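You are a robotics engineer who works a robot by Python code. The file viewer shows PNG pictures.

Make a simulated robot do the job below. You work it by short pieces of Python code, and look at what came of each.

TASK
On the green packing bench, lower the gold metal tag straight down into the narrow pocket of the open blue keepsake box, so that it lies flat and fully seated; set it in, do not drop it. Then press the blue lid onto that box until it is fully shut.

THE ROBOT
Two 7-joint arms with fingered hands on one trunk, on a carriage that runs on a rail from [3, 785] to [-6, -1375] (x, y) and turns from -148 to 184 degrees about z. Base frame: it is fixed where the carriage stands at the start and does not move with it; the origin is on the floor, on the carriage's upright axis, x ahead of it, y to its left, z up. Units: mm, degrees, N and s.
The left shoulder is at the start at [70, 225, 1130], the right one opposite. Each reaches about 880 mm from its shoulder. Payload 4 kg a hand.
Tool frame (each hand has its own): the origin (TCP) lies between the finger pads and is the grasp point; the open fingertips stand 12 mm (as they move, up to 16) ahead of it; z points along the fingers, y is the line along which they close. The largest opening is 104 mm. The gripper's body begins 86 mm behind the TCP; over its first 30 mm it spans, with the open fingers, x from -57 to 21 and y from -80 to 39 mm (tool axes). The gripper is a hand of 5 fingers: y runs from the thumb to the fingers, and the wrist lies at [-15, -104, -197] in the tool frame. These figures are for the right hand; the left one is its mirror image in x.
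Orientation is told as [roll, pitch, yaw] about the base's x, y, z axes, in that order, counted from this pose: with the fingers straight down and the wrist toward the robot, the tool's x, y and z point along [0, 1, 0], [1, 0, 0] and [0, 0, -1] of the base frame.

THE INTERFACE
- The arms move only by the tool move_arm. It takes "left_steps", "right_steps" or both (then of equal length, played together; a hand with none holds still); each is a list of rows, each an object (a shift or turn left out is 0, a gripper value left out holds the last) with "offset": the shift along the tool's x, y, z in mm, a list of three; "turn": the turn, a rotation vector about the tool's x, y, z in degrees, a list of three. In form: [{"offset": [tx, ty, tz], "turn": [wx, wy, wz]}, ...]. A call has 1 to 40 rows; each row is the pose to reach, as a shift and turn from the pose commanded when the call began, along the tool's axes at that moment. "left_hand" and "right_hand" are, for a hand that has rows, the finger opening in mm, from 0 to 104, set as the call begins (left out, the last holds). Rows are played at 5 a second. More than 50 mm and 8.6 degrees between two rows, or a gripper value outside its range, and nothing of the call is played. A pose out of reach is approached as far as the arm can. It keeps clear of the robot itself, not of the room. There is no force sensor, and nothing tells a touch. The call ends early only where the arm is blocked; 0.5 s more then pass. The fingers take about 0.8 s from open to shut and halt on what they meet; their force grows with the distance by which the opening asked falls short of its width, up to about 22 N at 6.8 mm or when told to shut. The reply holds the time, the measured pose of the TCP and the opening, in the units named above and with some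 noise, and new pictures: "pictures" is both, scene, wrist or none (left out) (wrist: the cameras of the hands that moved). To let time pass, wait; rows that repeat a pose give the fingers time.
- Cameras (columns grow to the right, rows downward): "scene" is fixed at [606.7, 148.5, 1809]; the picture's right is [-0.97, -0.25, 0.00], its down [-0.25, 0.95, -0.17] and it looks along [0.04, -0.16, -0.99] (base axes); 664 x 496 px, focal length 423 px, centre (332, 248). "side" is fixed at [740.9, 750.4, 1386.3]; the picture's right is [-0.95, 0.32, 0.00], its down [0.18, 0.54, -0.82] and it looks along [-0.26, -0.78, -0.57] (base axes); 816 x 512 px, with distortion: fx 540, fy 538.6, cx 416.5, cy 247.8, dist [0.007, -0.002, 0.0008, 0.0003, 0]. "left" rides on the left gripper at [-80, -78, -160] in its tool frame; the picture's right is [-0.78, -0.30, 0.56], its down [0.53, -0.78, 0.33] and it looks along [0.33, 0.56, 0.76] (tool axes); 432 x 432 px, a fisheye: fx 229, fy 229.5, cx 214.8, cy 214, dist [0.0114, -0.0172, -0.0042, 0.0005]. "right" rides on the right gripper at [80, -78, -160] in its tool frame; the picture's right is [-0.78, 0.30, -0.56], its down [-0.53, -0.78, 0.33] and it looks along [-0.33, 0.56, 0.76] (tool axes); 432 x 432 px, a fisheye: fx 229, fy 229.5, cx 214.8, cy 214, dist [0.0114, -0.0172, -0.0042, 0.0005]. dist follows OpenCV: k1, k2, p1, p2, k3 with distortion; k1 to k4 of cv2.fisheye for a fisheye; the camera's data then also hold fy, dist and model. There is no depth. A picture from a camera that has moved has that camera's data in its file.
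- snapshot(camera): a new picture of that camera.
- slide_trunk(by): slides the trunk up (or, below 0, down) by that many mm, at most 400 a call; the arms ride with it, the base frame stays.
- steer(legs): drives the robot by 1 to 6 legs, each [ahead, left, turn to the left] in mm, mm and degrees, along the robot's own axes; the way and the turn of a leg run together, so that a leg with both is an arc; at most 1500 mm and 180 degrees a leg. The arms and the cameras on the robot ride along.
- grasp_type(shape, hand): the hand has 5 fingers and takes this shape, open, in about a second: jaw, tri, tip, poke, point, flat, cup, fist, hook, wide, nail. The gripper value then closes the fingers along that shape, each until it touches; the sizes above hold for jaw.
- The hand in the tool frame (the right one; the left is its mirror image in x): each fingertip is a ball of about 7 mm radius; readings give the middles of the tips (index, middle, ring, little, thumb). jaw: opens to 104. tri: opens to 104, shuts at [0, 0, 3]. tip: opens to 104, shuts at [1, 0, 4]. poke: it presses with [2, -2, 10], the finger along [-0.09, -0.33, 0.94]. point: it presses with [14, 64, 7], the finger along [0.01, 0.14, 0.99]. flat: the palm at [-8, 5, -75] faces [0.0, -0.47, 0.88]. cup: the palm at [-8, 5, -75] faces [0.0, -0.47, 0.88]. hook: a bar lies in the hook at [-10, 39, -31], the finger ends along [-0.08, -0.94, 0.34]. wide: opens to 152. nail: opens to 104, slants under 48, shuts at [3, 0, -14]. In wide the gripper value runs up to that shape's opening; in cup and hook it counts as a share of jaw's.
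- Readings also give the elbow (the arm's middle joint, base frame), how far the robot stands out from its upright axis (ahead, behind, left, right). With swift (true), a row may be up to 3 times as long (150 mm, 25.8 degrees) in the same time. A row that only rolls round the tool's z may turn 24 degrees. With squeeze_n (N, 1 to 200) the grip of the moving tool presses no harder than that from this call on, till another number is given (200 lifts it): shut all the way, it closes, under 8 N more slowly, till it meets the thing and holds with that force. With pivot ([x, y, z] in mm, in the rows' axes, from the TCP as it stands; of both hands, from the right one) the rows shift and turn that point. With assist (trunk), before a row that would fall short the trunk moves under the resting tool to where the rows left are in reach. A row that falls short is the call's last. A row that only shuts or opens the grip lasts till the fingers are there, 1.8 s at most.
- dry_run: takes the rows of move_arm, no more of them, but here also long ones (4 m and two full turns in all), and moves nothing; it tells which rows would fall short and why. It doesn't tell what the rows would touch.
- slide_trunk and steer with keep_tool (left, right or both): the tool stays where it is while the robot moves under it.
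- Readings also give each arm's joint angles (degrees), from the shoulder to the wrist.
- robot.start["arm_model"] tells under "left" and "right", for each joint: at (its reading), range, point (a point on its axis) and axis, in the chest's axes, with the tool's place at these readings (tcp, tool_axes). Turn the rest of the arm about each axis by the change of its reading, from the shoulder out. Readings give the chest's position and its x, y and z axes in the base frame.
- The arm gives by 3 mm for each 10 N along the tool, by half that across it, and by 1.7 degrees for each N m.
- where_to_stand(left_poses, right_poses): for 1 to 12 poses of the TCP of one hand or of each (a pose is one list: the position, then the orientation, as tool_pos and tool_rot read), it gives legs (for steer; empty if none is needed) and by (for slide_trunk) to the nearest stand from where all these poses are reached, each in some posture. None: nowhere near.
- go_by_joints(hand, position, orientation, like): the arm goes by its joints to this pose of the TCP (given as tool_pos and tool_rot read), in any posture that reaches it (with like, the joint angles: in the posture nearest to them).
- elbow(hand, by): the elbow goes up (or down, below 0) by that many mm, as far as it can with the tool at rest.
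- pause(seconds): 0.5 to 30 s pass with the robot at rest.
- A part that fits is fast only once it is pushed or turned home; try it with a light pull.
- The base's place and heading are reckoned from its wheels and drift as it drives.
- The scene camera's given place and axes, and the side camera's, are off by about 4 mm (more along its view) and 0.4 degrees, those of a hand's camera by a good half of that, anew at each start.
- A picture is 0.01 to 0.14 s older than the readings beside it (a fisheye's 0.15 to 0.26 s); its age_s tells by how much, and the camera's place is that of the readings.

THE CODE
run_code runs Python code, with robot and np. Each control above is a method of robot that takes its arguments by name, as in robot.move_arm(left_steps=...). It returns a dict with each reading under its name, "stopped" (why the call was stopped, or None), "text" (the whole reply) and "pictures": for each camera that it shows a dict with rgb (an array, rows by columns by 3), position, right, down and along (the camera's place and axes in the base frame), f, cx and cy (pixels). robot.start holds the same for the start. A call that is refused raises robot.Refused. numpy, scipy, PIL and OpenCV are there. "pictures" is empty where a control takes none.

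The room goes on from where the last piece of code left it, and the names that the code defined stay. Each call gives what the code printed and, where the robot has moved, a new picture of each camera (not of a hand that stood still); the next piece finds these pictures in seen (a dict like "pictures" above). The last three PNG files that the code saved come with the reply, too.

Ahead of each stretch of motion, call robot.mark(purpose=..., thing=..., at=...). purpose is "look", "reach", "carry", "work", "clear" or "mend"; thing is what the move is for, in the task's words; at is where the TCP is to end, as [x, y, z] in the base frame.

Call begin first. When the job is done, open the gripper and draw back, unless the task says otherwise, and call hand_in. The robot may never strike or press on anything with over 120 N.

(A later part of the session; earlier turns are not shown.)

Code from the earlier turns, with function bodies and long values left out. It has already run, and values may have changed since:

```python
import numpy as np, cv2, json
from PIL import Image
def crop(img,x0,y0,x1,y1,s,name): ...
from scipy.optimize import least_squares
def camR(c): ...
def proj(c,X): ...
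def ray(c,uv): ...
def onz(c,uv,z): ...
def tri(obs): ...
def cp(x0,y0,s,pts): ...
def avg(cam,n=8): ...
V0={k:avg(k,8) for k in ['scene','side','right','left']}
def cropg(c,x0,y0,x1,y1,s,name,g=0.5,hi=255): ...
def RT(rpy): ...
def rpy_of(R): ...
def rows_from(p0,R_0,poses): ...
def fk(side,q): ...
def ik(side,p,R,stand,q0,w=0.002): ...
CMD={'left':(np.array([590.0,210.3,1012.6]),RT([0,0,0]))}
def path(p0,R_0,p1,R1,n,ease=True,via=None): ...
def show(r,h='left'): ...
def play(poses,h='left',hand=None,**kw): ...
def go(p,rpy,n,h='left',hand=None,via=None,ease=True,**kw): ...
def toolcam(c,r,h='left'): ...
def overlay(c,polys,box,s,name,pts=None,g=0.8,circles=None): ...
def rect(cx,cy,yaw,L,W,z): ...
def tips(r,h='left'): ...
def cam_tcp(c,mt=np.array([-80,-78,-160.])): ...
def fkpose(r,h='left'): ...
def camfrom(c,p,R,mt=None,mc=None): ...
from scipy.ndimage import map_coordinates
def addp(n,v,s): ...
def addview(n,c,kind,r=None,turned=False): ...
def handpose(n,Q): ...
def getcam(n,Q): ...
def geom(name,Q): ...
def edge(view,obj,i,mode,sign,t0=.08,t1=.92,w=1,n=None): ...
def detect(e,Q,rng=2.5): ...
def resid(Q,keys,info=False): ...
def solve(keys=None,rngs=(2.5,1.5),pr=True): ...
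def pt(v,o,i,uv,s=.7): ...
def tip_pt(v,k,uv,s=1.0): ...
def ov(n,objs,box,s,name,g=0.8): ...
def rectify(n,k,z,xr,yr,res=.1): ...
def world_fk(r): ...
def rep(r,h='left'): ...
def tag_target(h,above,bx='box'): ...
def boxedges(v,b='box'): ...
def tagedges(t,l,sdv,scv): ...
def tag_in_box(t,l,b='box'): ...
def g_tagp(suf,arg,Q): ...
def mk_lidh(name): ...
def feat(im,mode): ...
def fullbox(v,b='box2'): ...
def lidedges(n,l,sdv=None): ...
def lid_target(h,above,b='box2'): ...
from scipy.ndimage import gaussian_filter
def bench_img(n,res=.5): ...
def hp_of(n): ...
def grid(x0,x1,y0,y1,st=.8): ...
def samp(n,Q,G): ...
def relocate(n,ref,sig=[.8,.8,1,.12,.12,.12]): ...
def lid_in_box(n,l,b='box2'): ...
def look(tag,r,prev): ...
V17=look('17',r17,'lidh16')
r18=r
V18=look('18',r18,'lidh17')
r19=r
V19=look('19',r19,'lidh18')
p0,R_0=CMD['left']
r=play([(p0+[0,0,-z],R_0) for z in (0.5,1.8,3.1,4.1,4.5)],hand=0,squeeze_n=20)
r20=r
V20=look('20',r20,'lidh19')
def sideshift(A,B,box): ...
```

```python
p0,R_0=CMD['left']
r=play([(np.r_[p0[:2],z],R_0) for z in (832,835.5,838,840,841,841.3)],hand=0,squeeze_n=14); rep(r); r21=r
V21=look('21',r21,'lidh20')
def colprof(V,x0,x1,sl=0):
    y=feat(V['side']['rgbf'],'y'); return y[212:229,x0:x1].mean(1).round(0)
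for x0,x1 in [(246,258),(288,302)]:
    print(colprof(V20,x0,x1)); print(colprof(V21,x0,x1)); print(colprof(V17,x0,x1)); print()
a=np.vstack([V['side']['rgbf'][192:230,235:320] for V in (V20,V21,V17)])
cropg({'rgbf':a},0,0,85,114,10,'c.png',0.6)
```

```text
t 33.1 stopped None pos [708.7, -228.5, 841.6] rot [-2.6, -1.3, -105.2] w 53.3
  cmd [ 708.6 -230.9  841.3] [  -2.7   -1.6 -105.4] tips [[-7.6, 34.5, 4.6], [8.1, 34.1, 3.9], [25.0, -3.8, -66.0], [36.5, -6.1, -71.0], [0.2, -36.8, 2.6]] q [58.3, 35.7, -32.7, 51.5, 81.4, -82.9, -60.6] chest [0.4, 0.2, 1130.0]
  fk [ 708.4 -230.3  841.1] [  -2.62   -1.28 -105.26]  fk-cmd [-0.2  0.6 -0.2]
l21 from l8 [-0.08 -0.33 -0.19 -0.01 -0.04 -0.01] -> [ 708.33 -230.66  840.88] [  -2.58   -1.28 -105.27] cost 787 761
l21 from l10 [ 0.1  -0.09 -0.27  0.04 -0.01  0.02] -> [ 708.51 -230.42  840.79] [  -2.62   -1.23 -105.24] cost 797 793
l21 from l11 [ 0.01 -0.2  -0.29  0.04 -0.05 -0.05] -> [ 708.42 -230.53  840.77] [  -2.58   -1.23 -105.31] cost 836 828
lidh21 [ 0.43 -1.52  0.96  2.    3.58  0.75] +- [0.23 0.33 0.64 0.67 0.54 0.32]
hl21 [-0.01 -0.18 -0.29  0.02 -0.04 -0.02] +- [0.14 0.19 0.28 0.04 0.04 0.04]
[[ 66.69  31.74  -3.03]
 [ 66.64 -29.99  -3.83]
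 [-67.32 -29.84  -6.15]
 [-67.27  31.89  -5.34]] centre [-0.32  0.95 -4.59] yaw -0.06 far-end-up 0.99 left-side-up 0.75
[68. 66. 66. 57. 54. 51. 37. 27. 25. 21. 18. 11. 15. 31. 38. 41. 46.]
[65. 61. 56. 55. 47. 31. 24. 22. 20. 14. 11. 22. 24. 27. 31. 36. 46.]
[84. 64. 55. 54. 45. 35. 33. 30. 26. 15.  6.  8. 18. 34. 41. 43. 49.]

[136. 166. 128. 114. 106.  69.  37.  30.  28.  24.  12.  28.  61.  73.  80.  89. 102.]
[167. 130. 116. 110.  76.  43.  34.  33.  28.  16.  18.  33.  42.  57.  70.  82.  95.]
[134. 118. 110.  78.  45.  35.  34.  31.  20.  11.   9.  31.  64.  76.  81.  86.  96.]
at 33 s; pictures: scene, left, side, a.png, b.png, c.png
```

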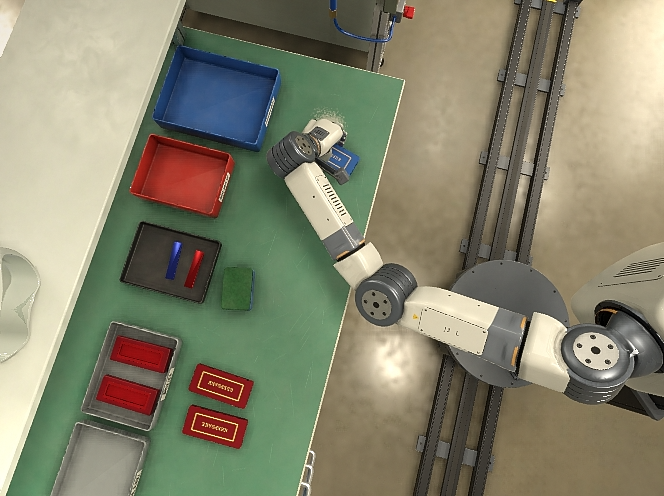

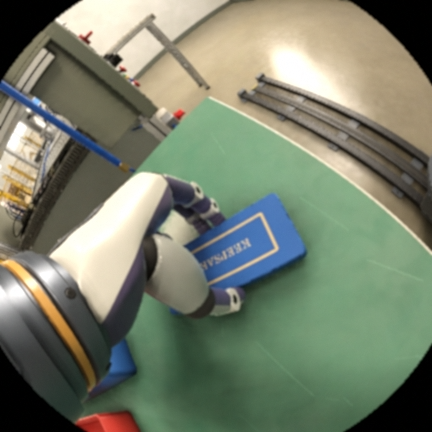

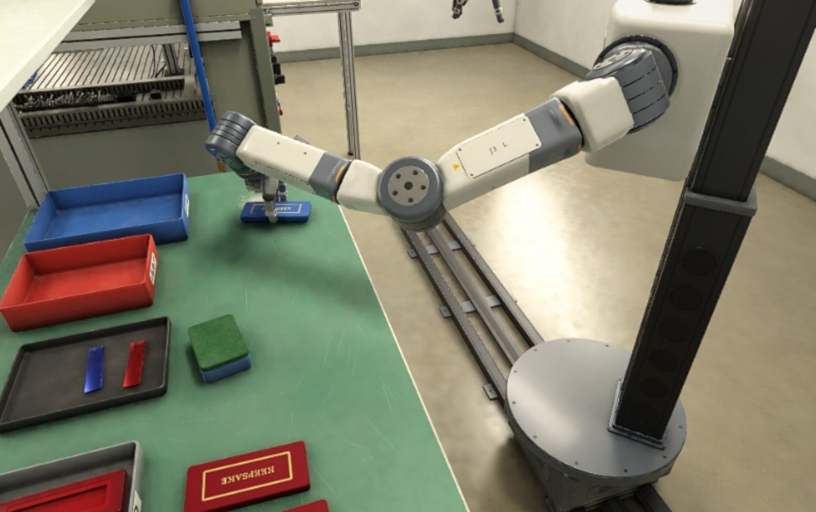

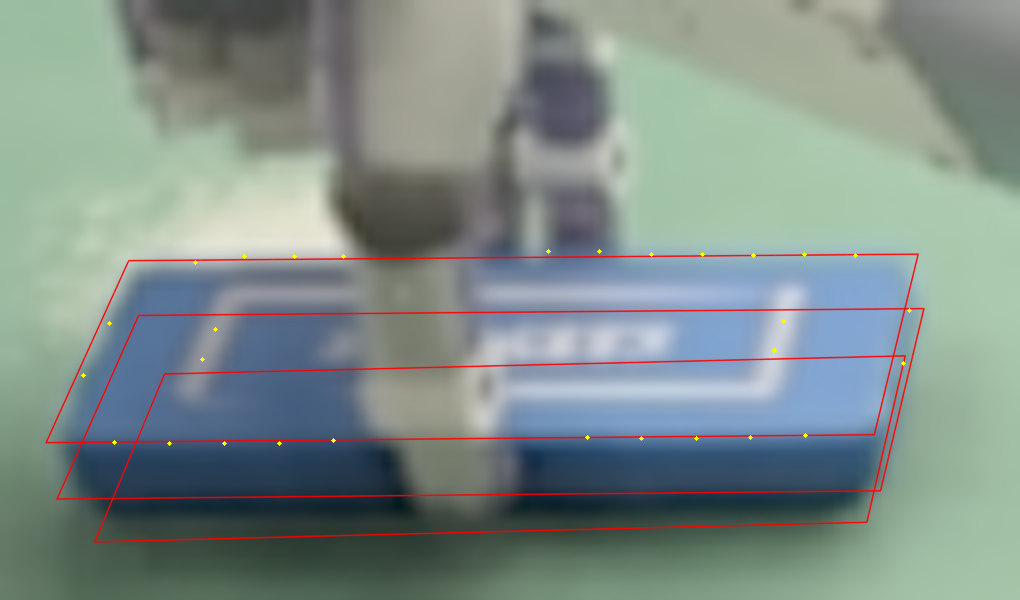

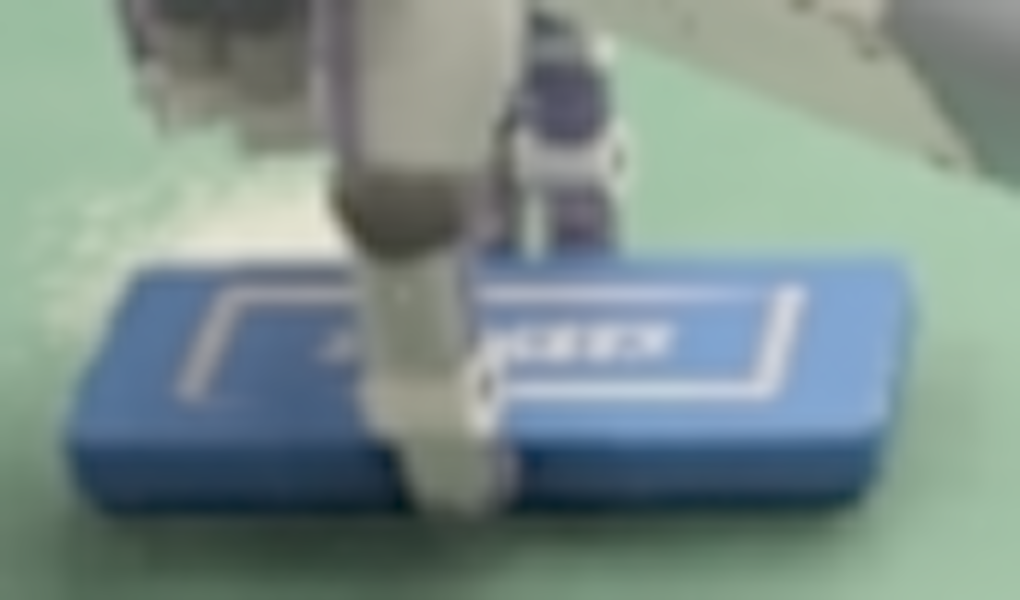

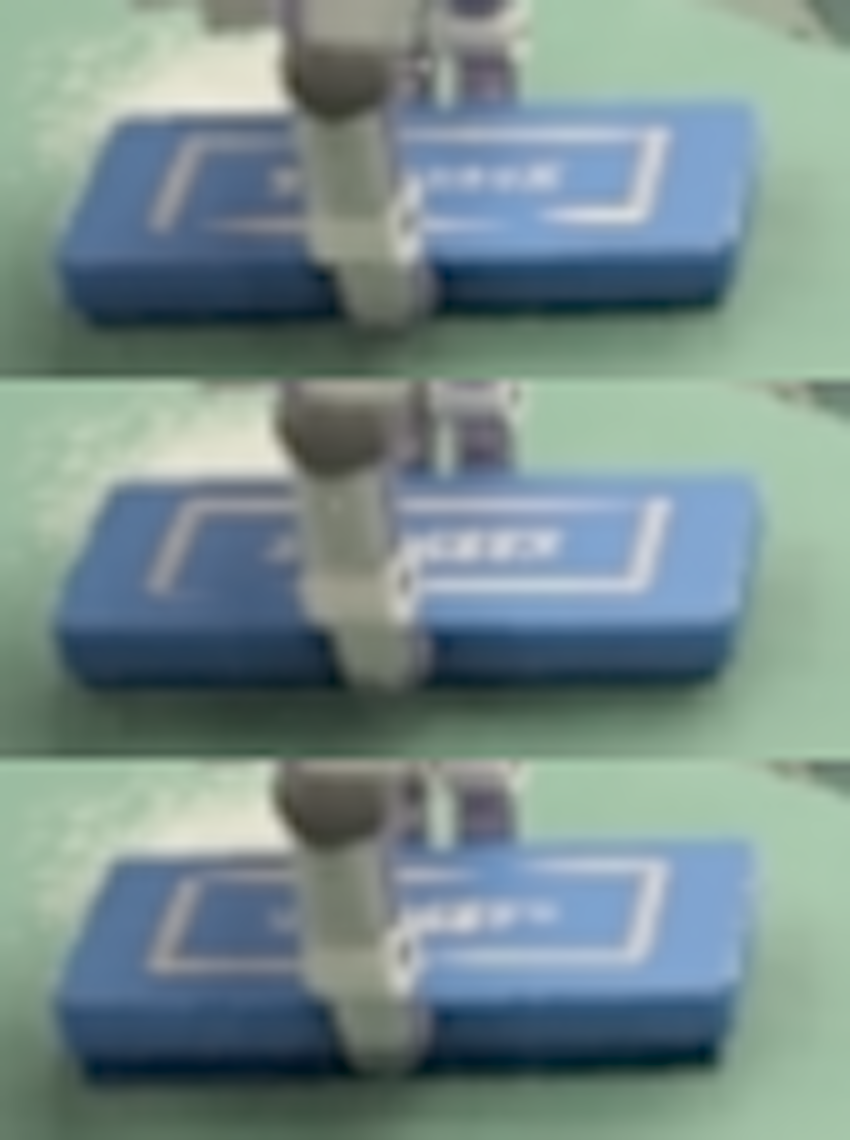

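```python
p0,R_0=CMD['left']
r=play([(np.r_[p0[:2],z],R_0) for z in (839.3,837.3,835.6,834.8)]); rep(r)
p1=CMD['left'][0]; pe=np.array([640,-200,960.])
robot.mark(purpose='clear',thing='blue keepsake box with its lid',at=pe.tolist())
r=play([(p1+[0,0,1.0],R_0),(p1+[0,0,1.5],R_0)],hand=82); rep(r)
assert r['left_width']>70
p1=CMD['left'][0]; up=[(p1+[0,0,6],R_0),(p1+[0,0,20],R_0)]
r=play(up+path(up[-1][0],R_0,pe,RT([0,0,-95]),7,via=p1+[0,0,105])); rep(r); r22=r
V22={k:avg(k,8) for k in ['side','left','scene']}
cropg(V22['side'],235,185,320,232,12,'a.png',0.6)
cropg(V22['left'],130,150,330,350,5,'b.png',0.7)
```

```text
t 34.0 stopped None pos [708.9, -230.0, 836.4] rot [-2.5, -1.5, -105.2] w 53.4
  cmd [ 708.6 -230.9  834.8] [  -2.7   -1.6 -105.4] tips [[-7.6, 34.5, 4.6], [8.1, 34.1, 3.9], [25.0, -3.8, -66.0], [36.5, -6.1, -71.0], [0.2, -36.8, 2.6]] q [58.2, 35.3, -32.7, 50.8, 81.3, -82.5, -61.2] chest [-0.1, 0.5, 1130.1]
  fk [ 708.1 -231.8  836.9] [  -2.58   -1.38 -105.32]  fk-cmd [-0.5 -0.9  2.1]
t 35.7 stopped None pos [708.6, -231.1, 836.6] rot [-2.7, -1.3, -105.1] w 82.6
  cmd [ 708.6 -230.9  836.3] [  -2.7   -1.6 -105.4] tips [[-9.5, 48.4, 3.7], [8.1, 48.0, 3.9], [25.6, -6.8, -56.7], [36.2, -9.1, -62.3], [0.2, -48.8, 3.5]] q [58.1, 35.3, -32.8, 50.8, 81.3, -82.4, -61.2] chest [0.4, 0.2, 1130.0]
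  fk [ 708.3 -231.9  835.3] [  -2.62   -1.29 -105.31]  fk-cmd [-0.3 -1.  -1. ]
t 38.0 stopped None pos [640.0, -198.7, 960.2] rot [0.2, 0.2, -94.7] w 82.6
  cmd [ 640. -200.  960.] [  0.  -0. -95.] tips [[-9.5, 48.4, 3.7], [8.1, 48.0, 3.9], [25.6, -6.8, -56.7], [36.2, -9.1, -62.3], [0.2, -48.8, 3.5]] q [54.6, 48.2, -29.1, 88.1, 80.2, -86.4, -26.5] chest [-0.0, -1.1, 1132.0]
  fk [ 639.  -202.5  961.8] [  0.23  -0.   -94.82]  fk-cmd [-1.  -2.5  1.8]
at 38 s; pictures: scene, left, side, a.png, b.png
```

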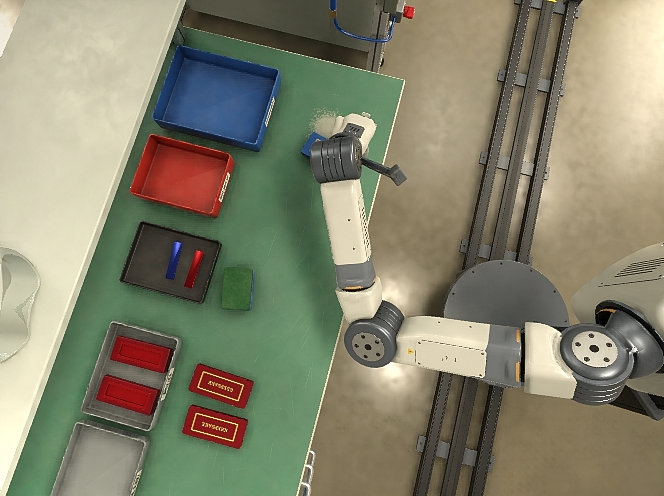

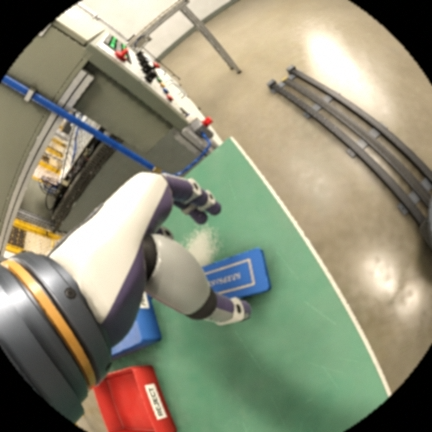

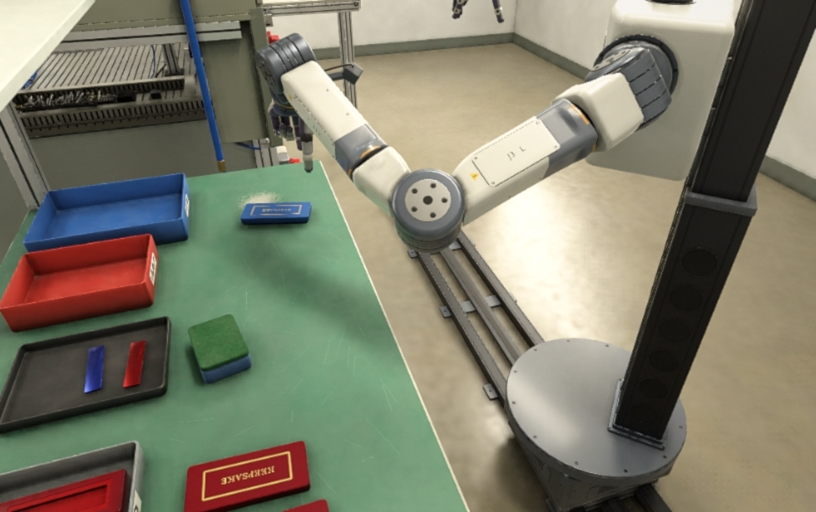

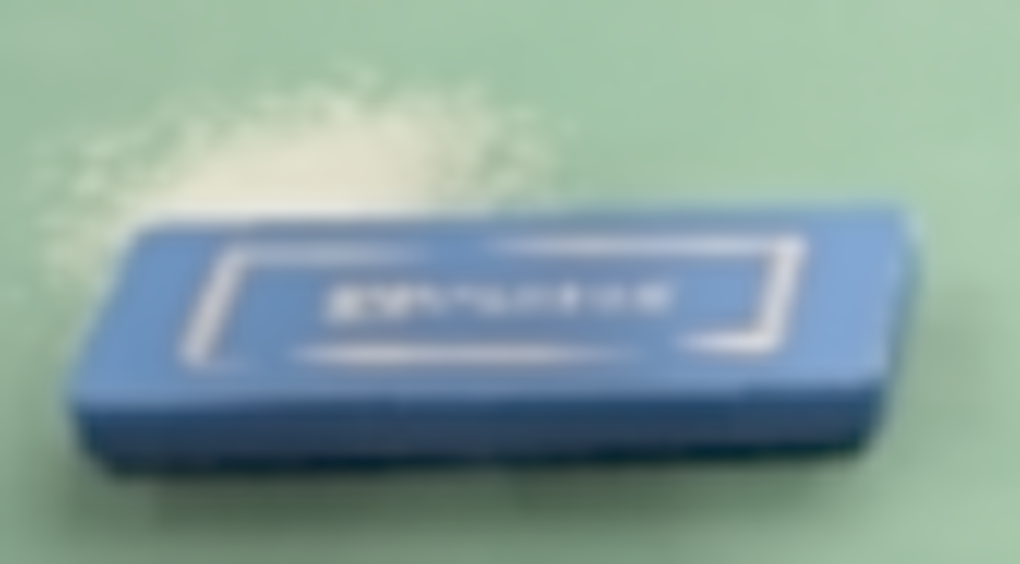

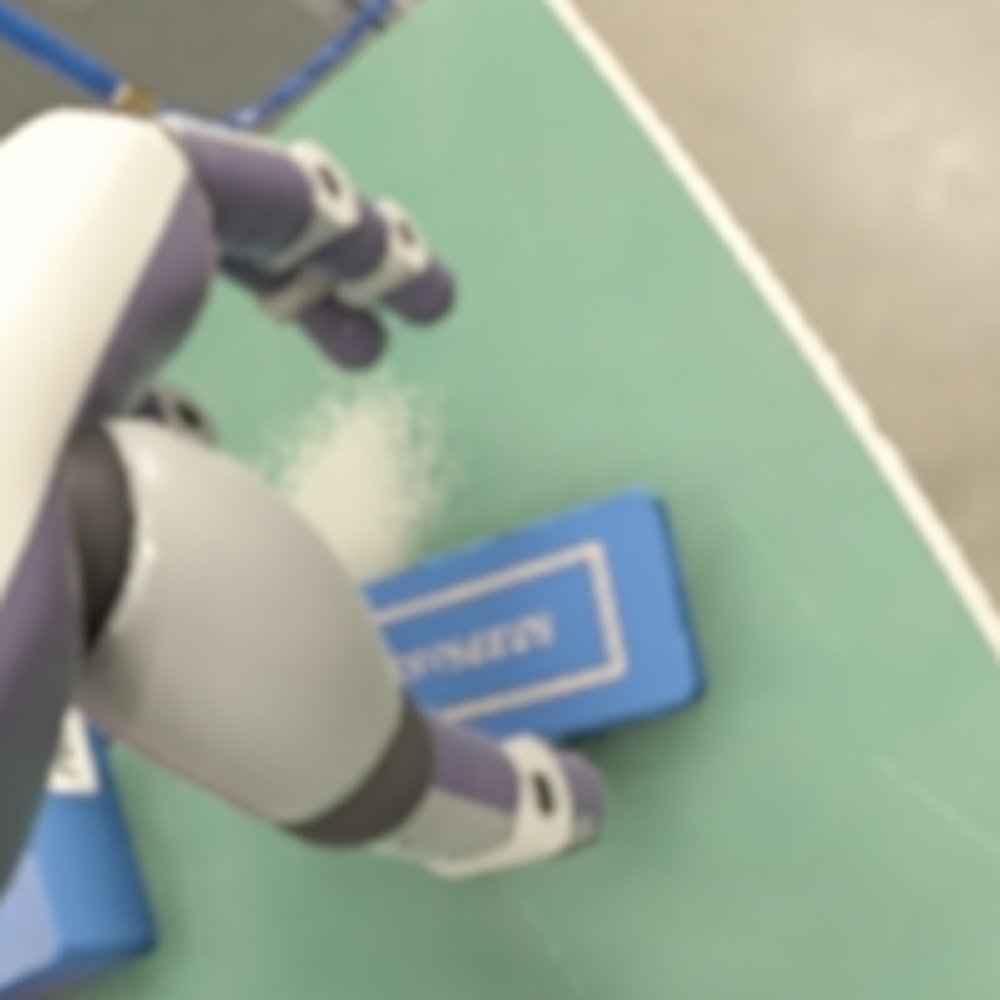

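```python
for nm,A,B in [('19-22',V19,V22),('20-22',V20,V22)]:
    print(nm,'far',sideshift(A['side'],B['side'],(238,203,262,220)),'near',sideshift(A['side'],B['side'],(288,199,314,219)))
d=np.abs(V22['side']['rgbf']-V0['side']['rgbf']).max(2)
Image.fromarray(np.clip(d*3,0,255).astype(np.uint8)).save('a.png')
```

```text
19-22 far [ 0.03 -0.13] near [0. 0.]
20-22 far [ 0.01 -0.28] near [0.05 0.04]
at 38 s; pictures: a.png
```

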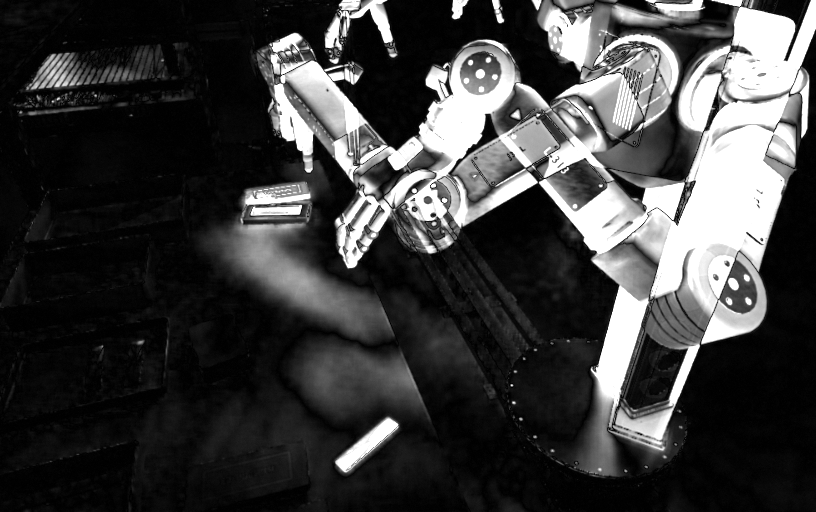

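Request:
hand_in()

```text
Handed in.
```

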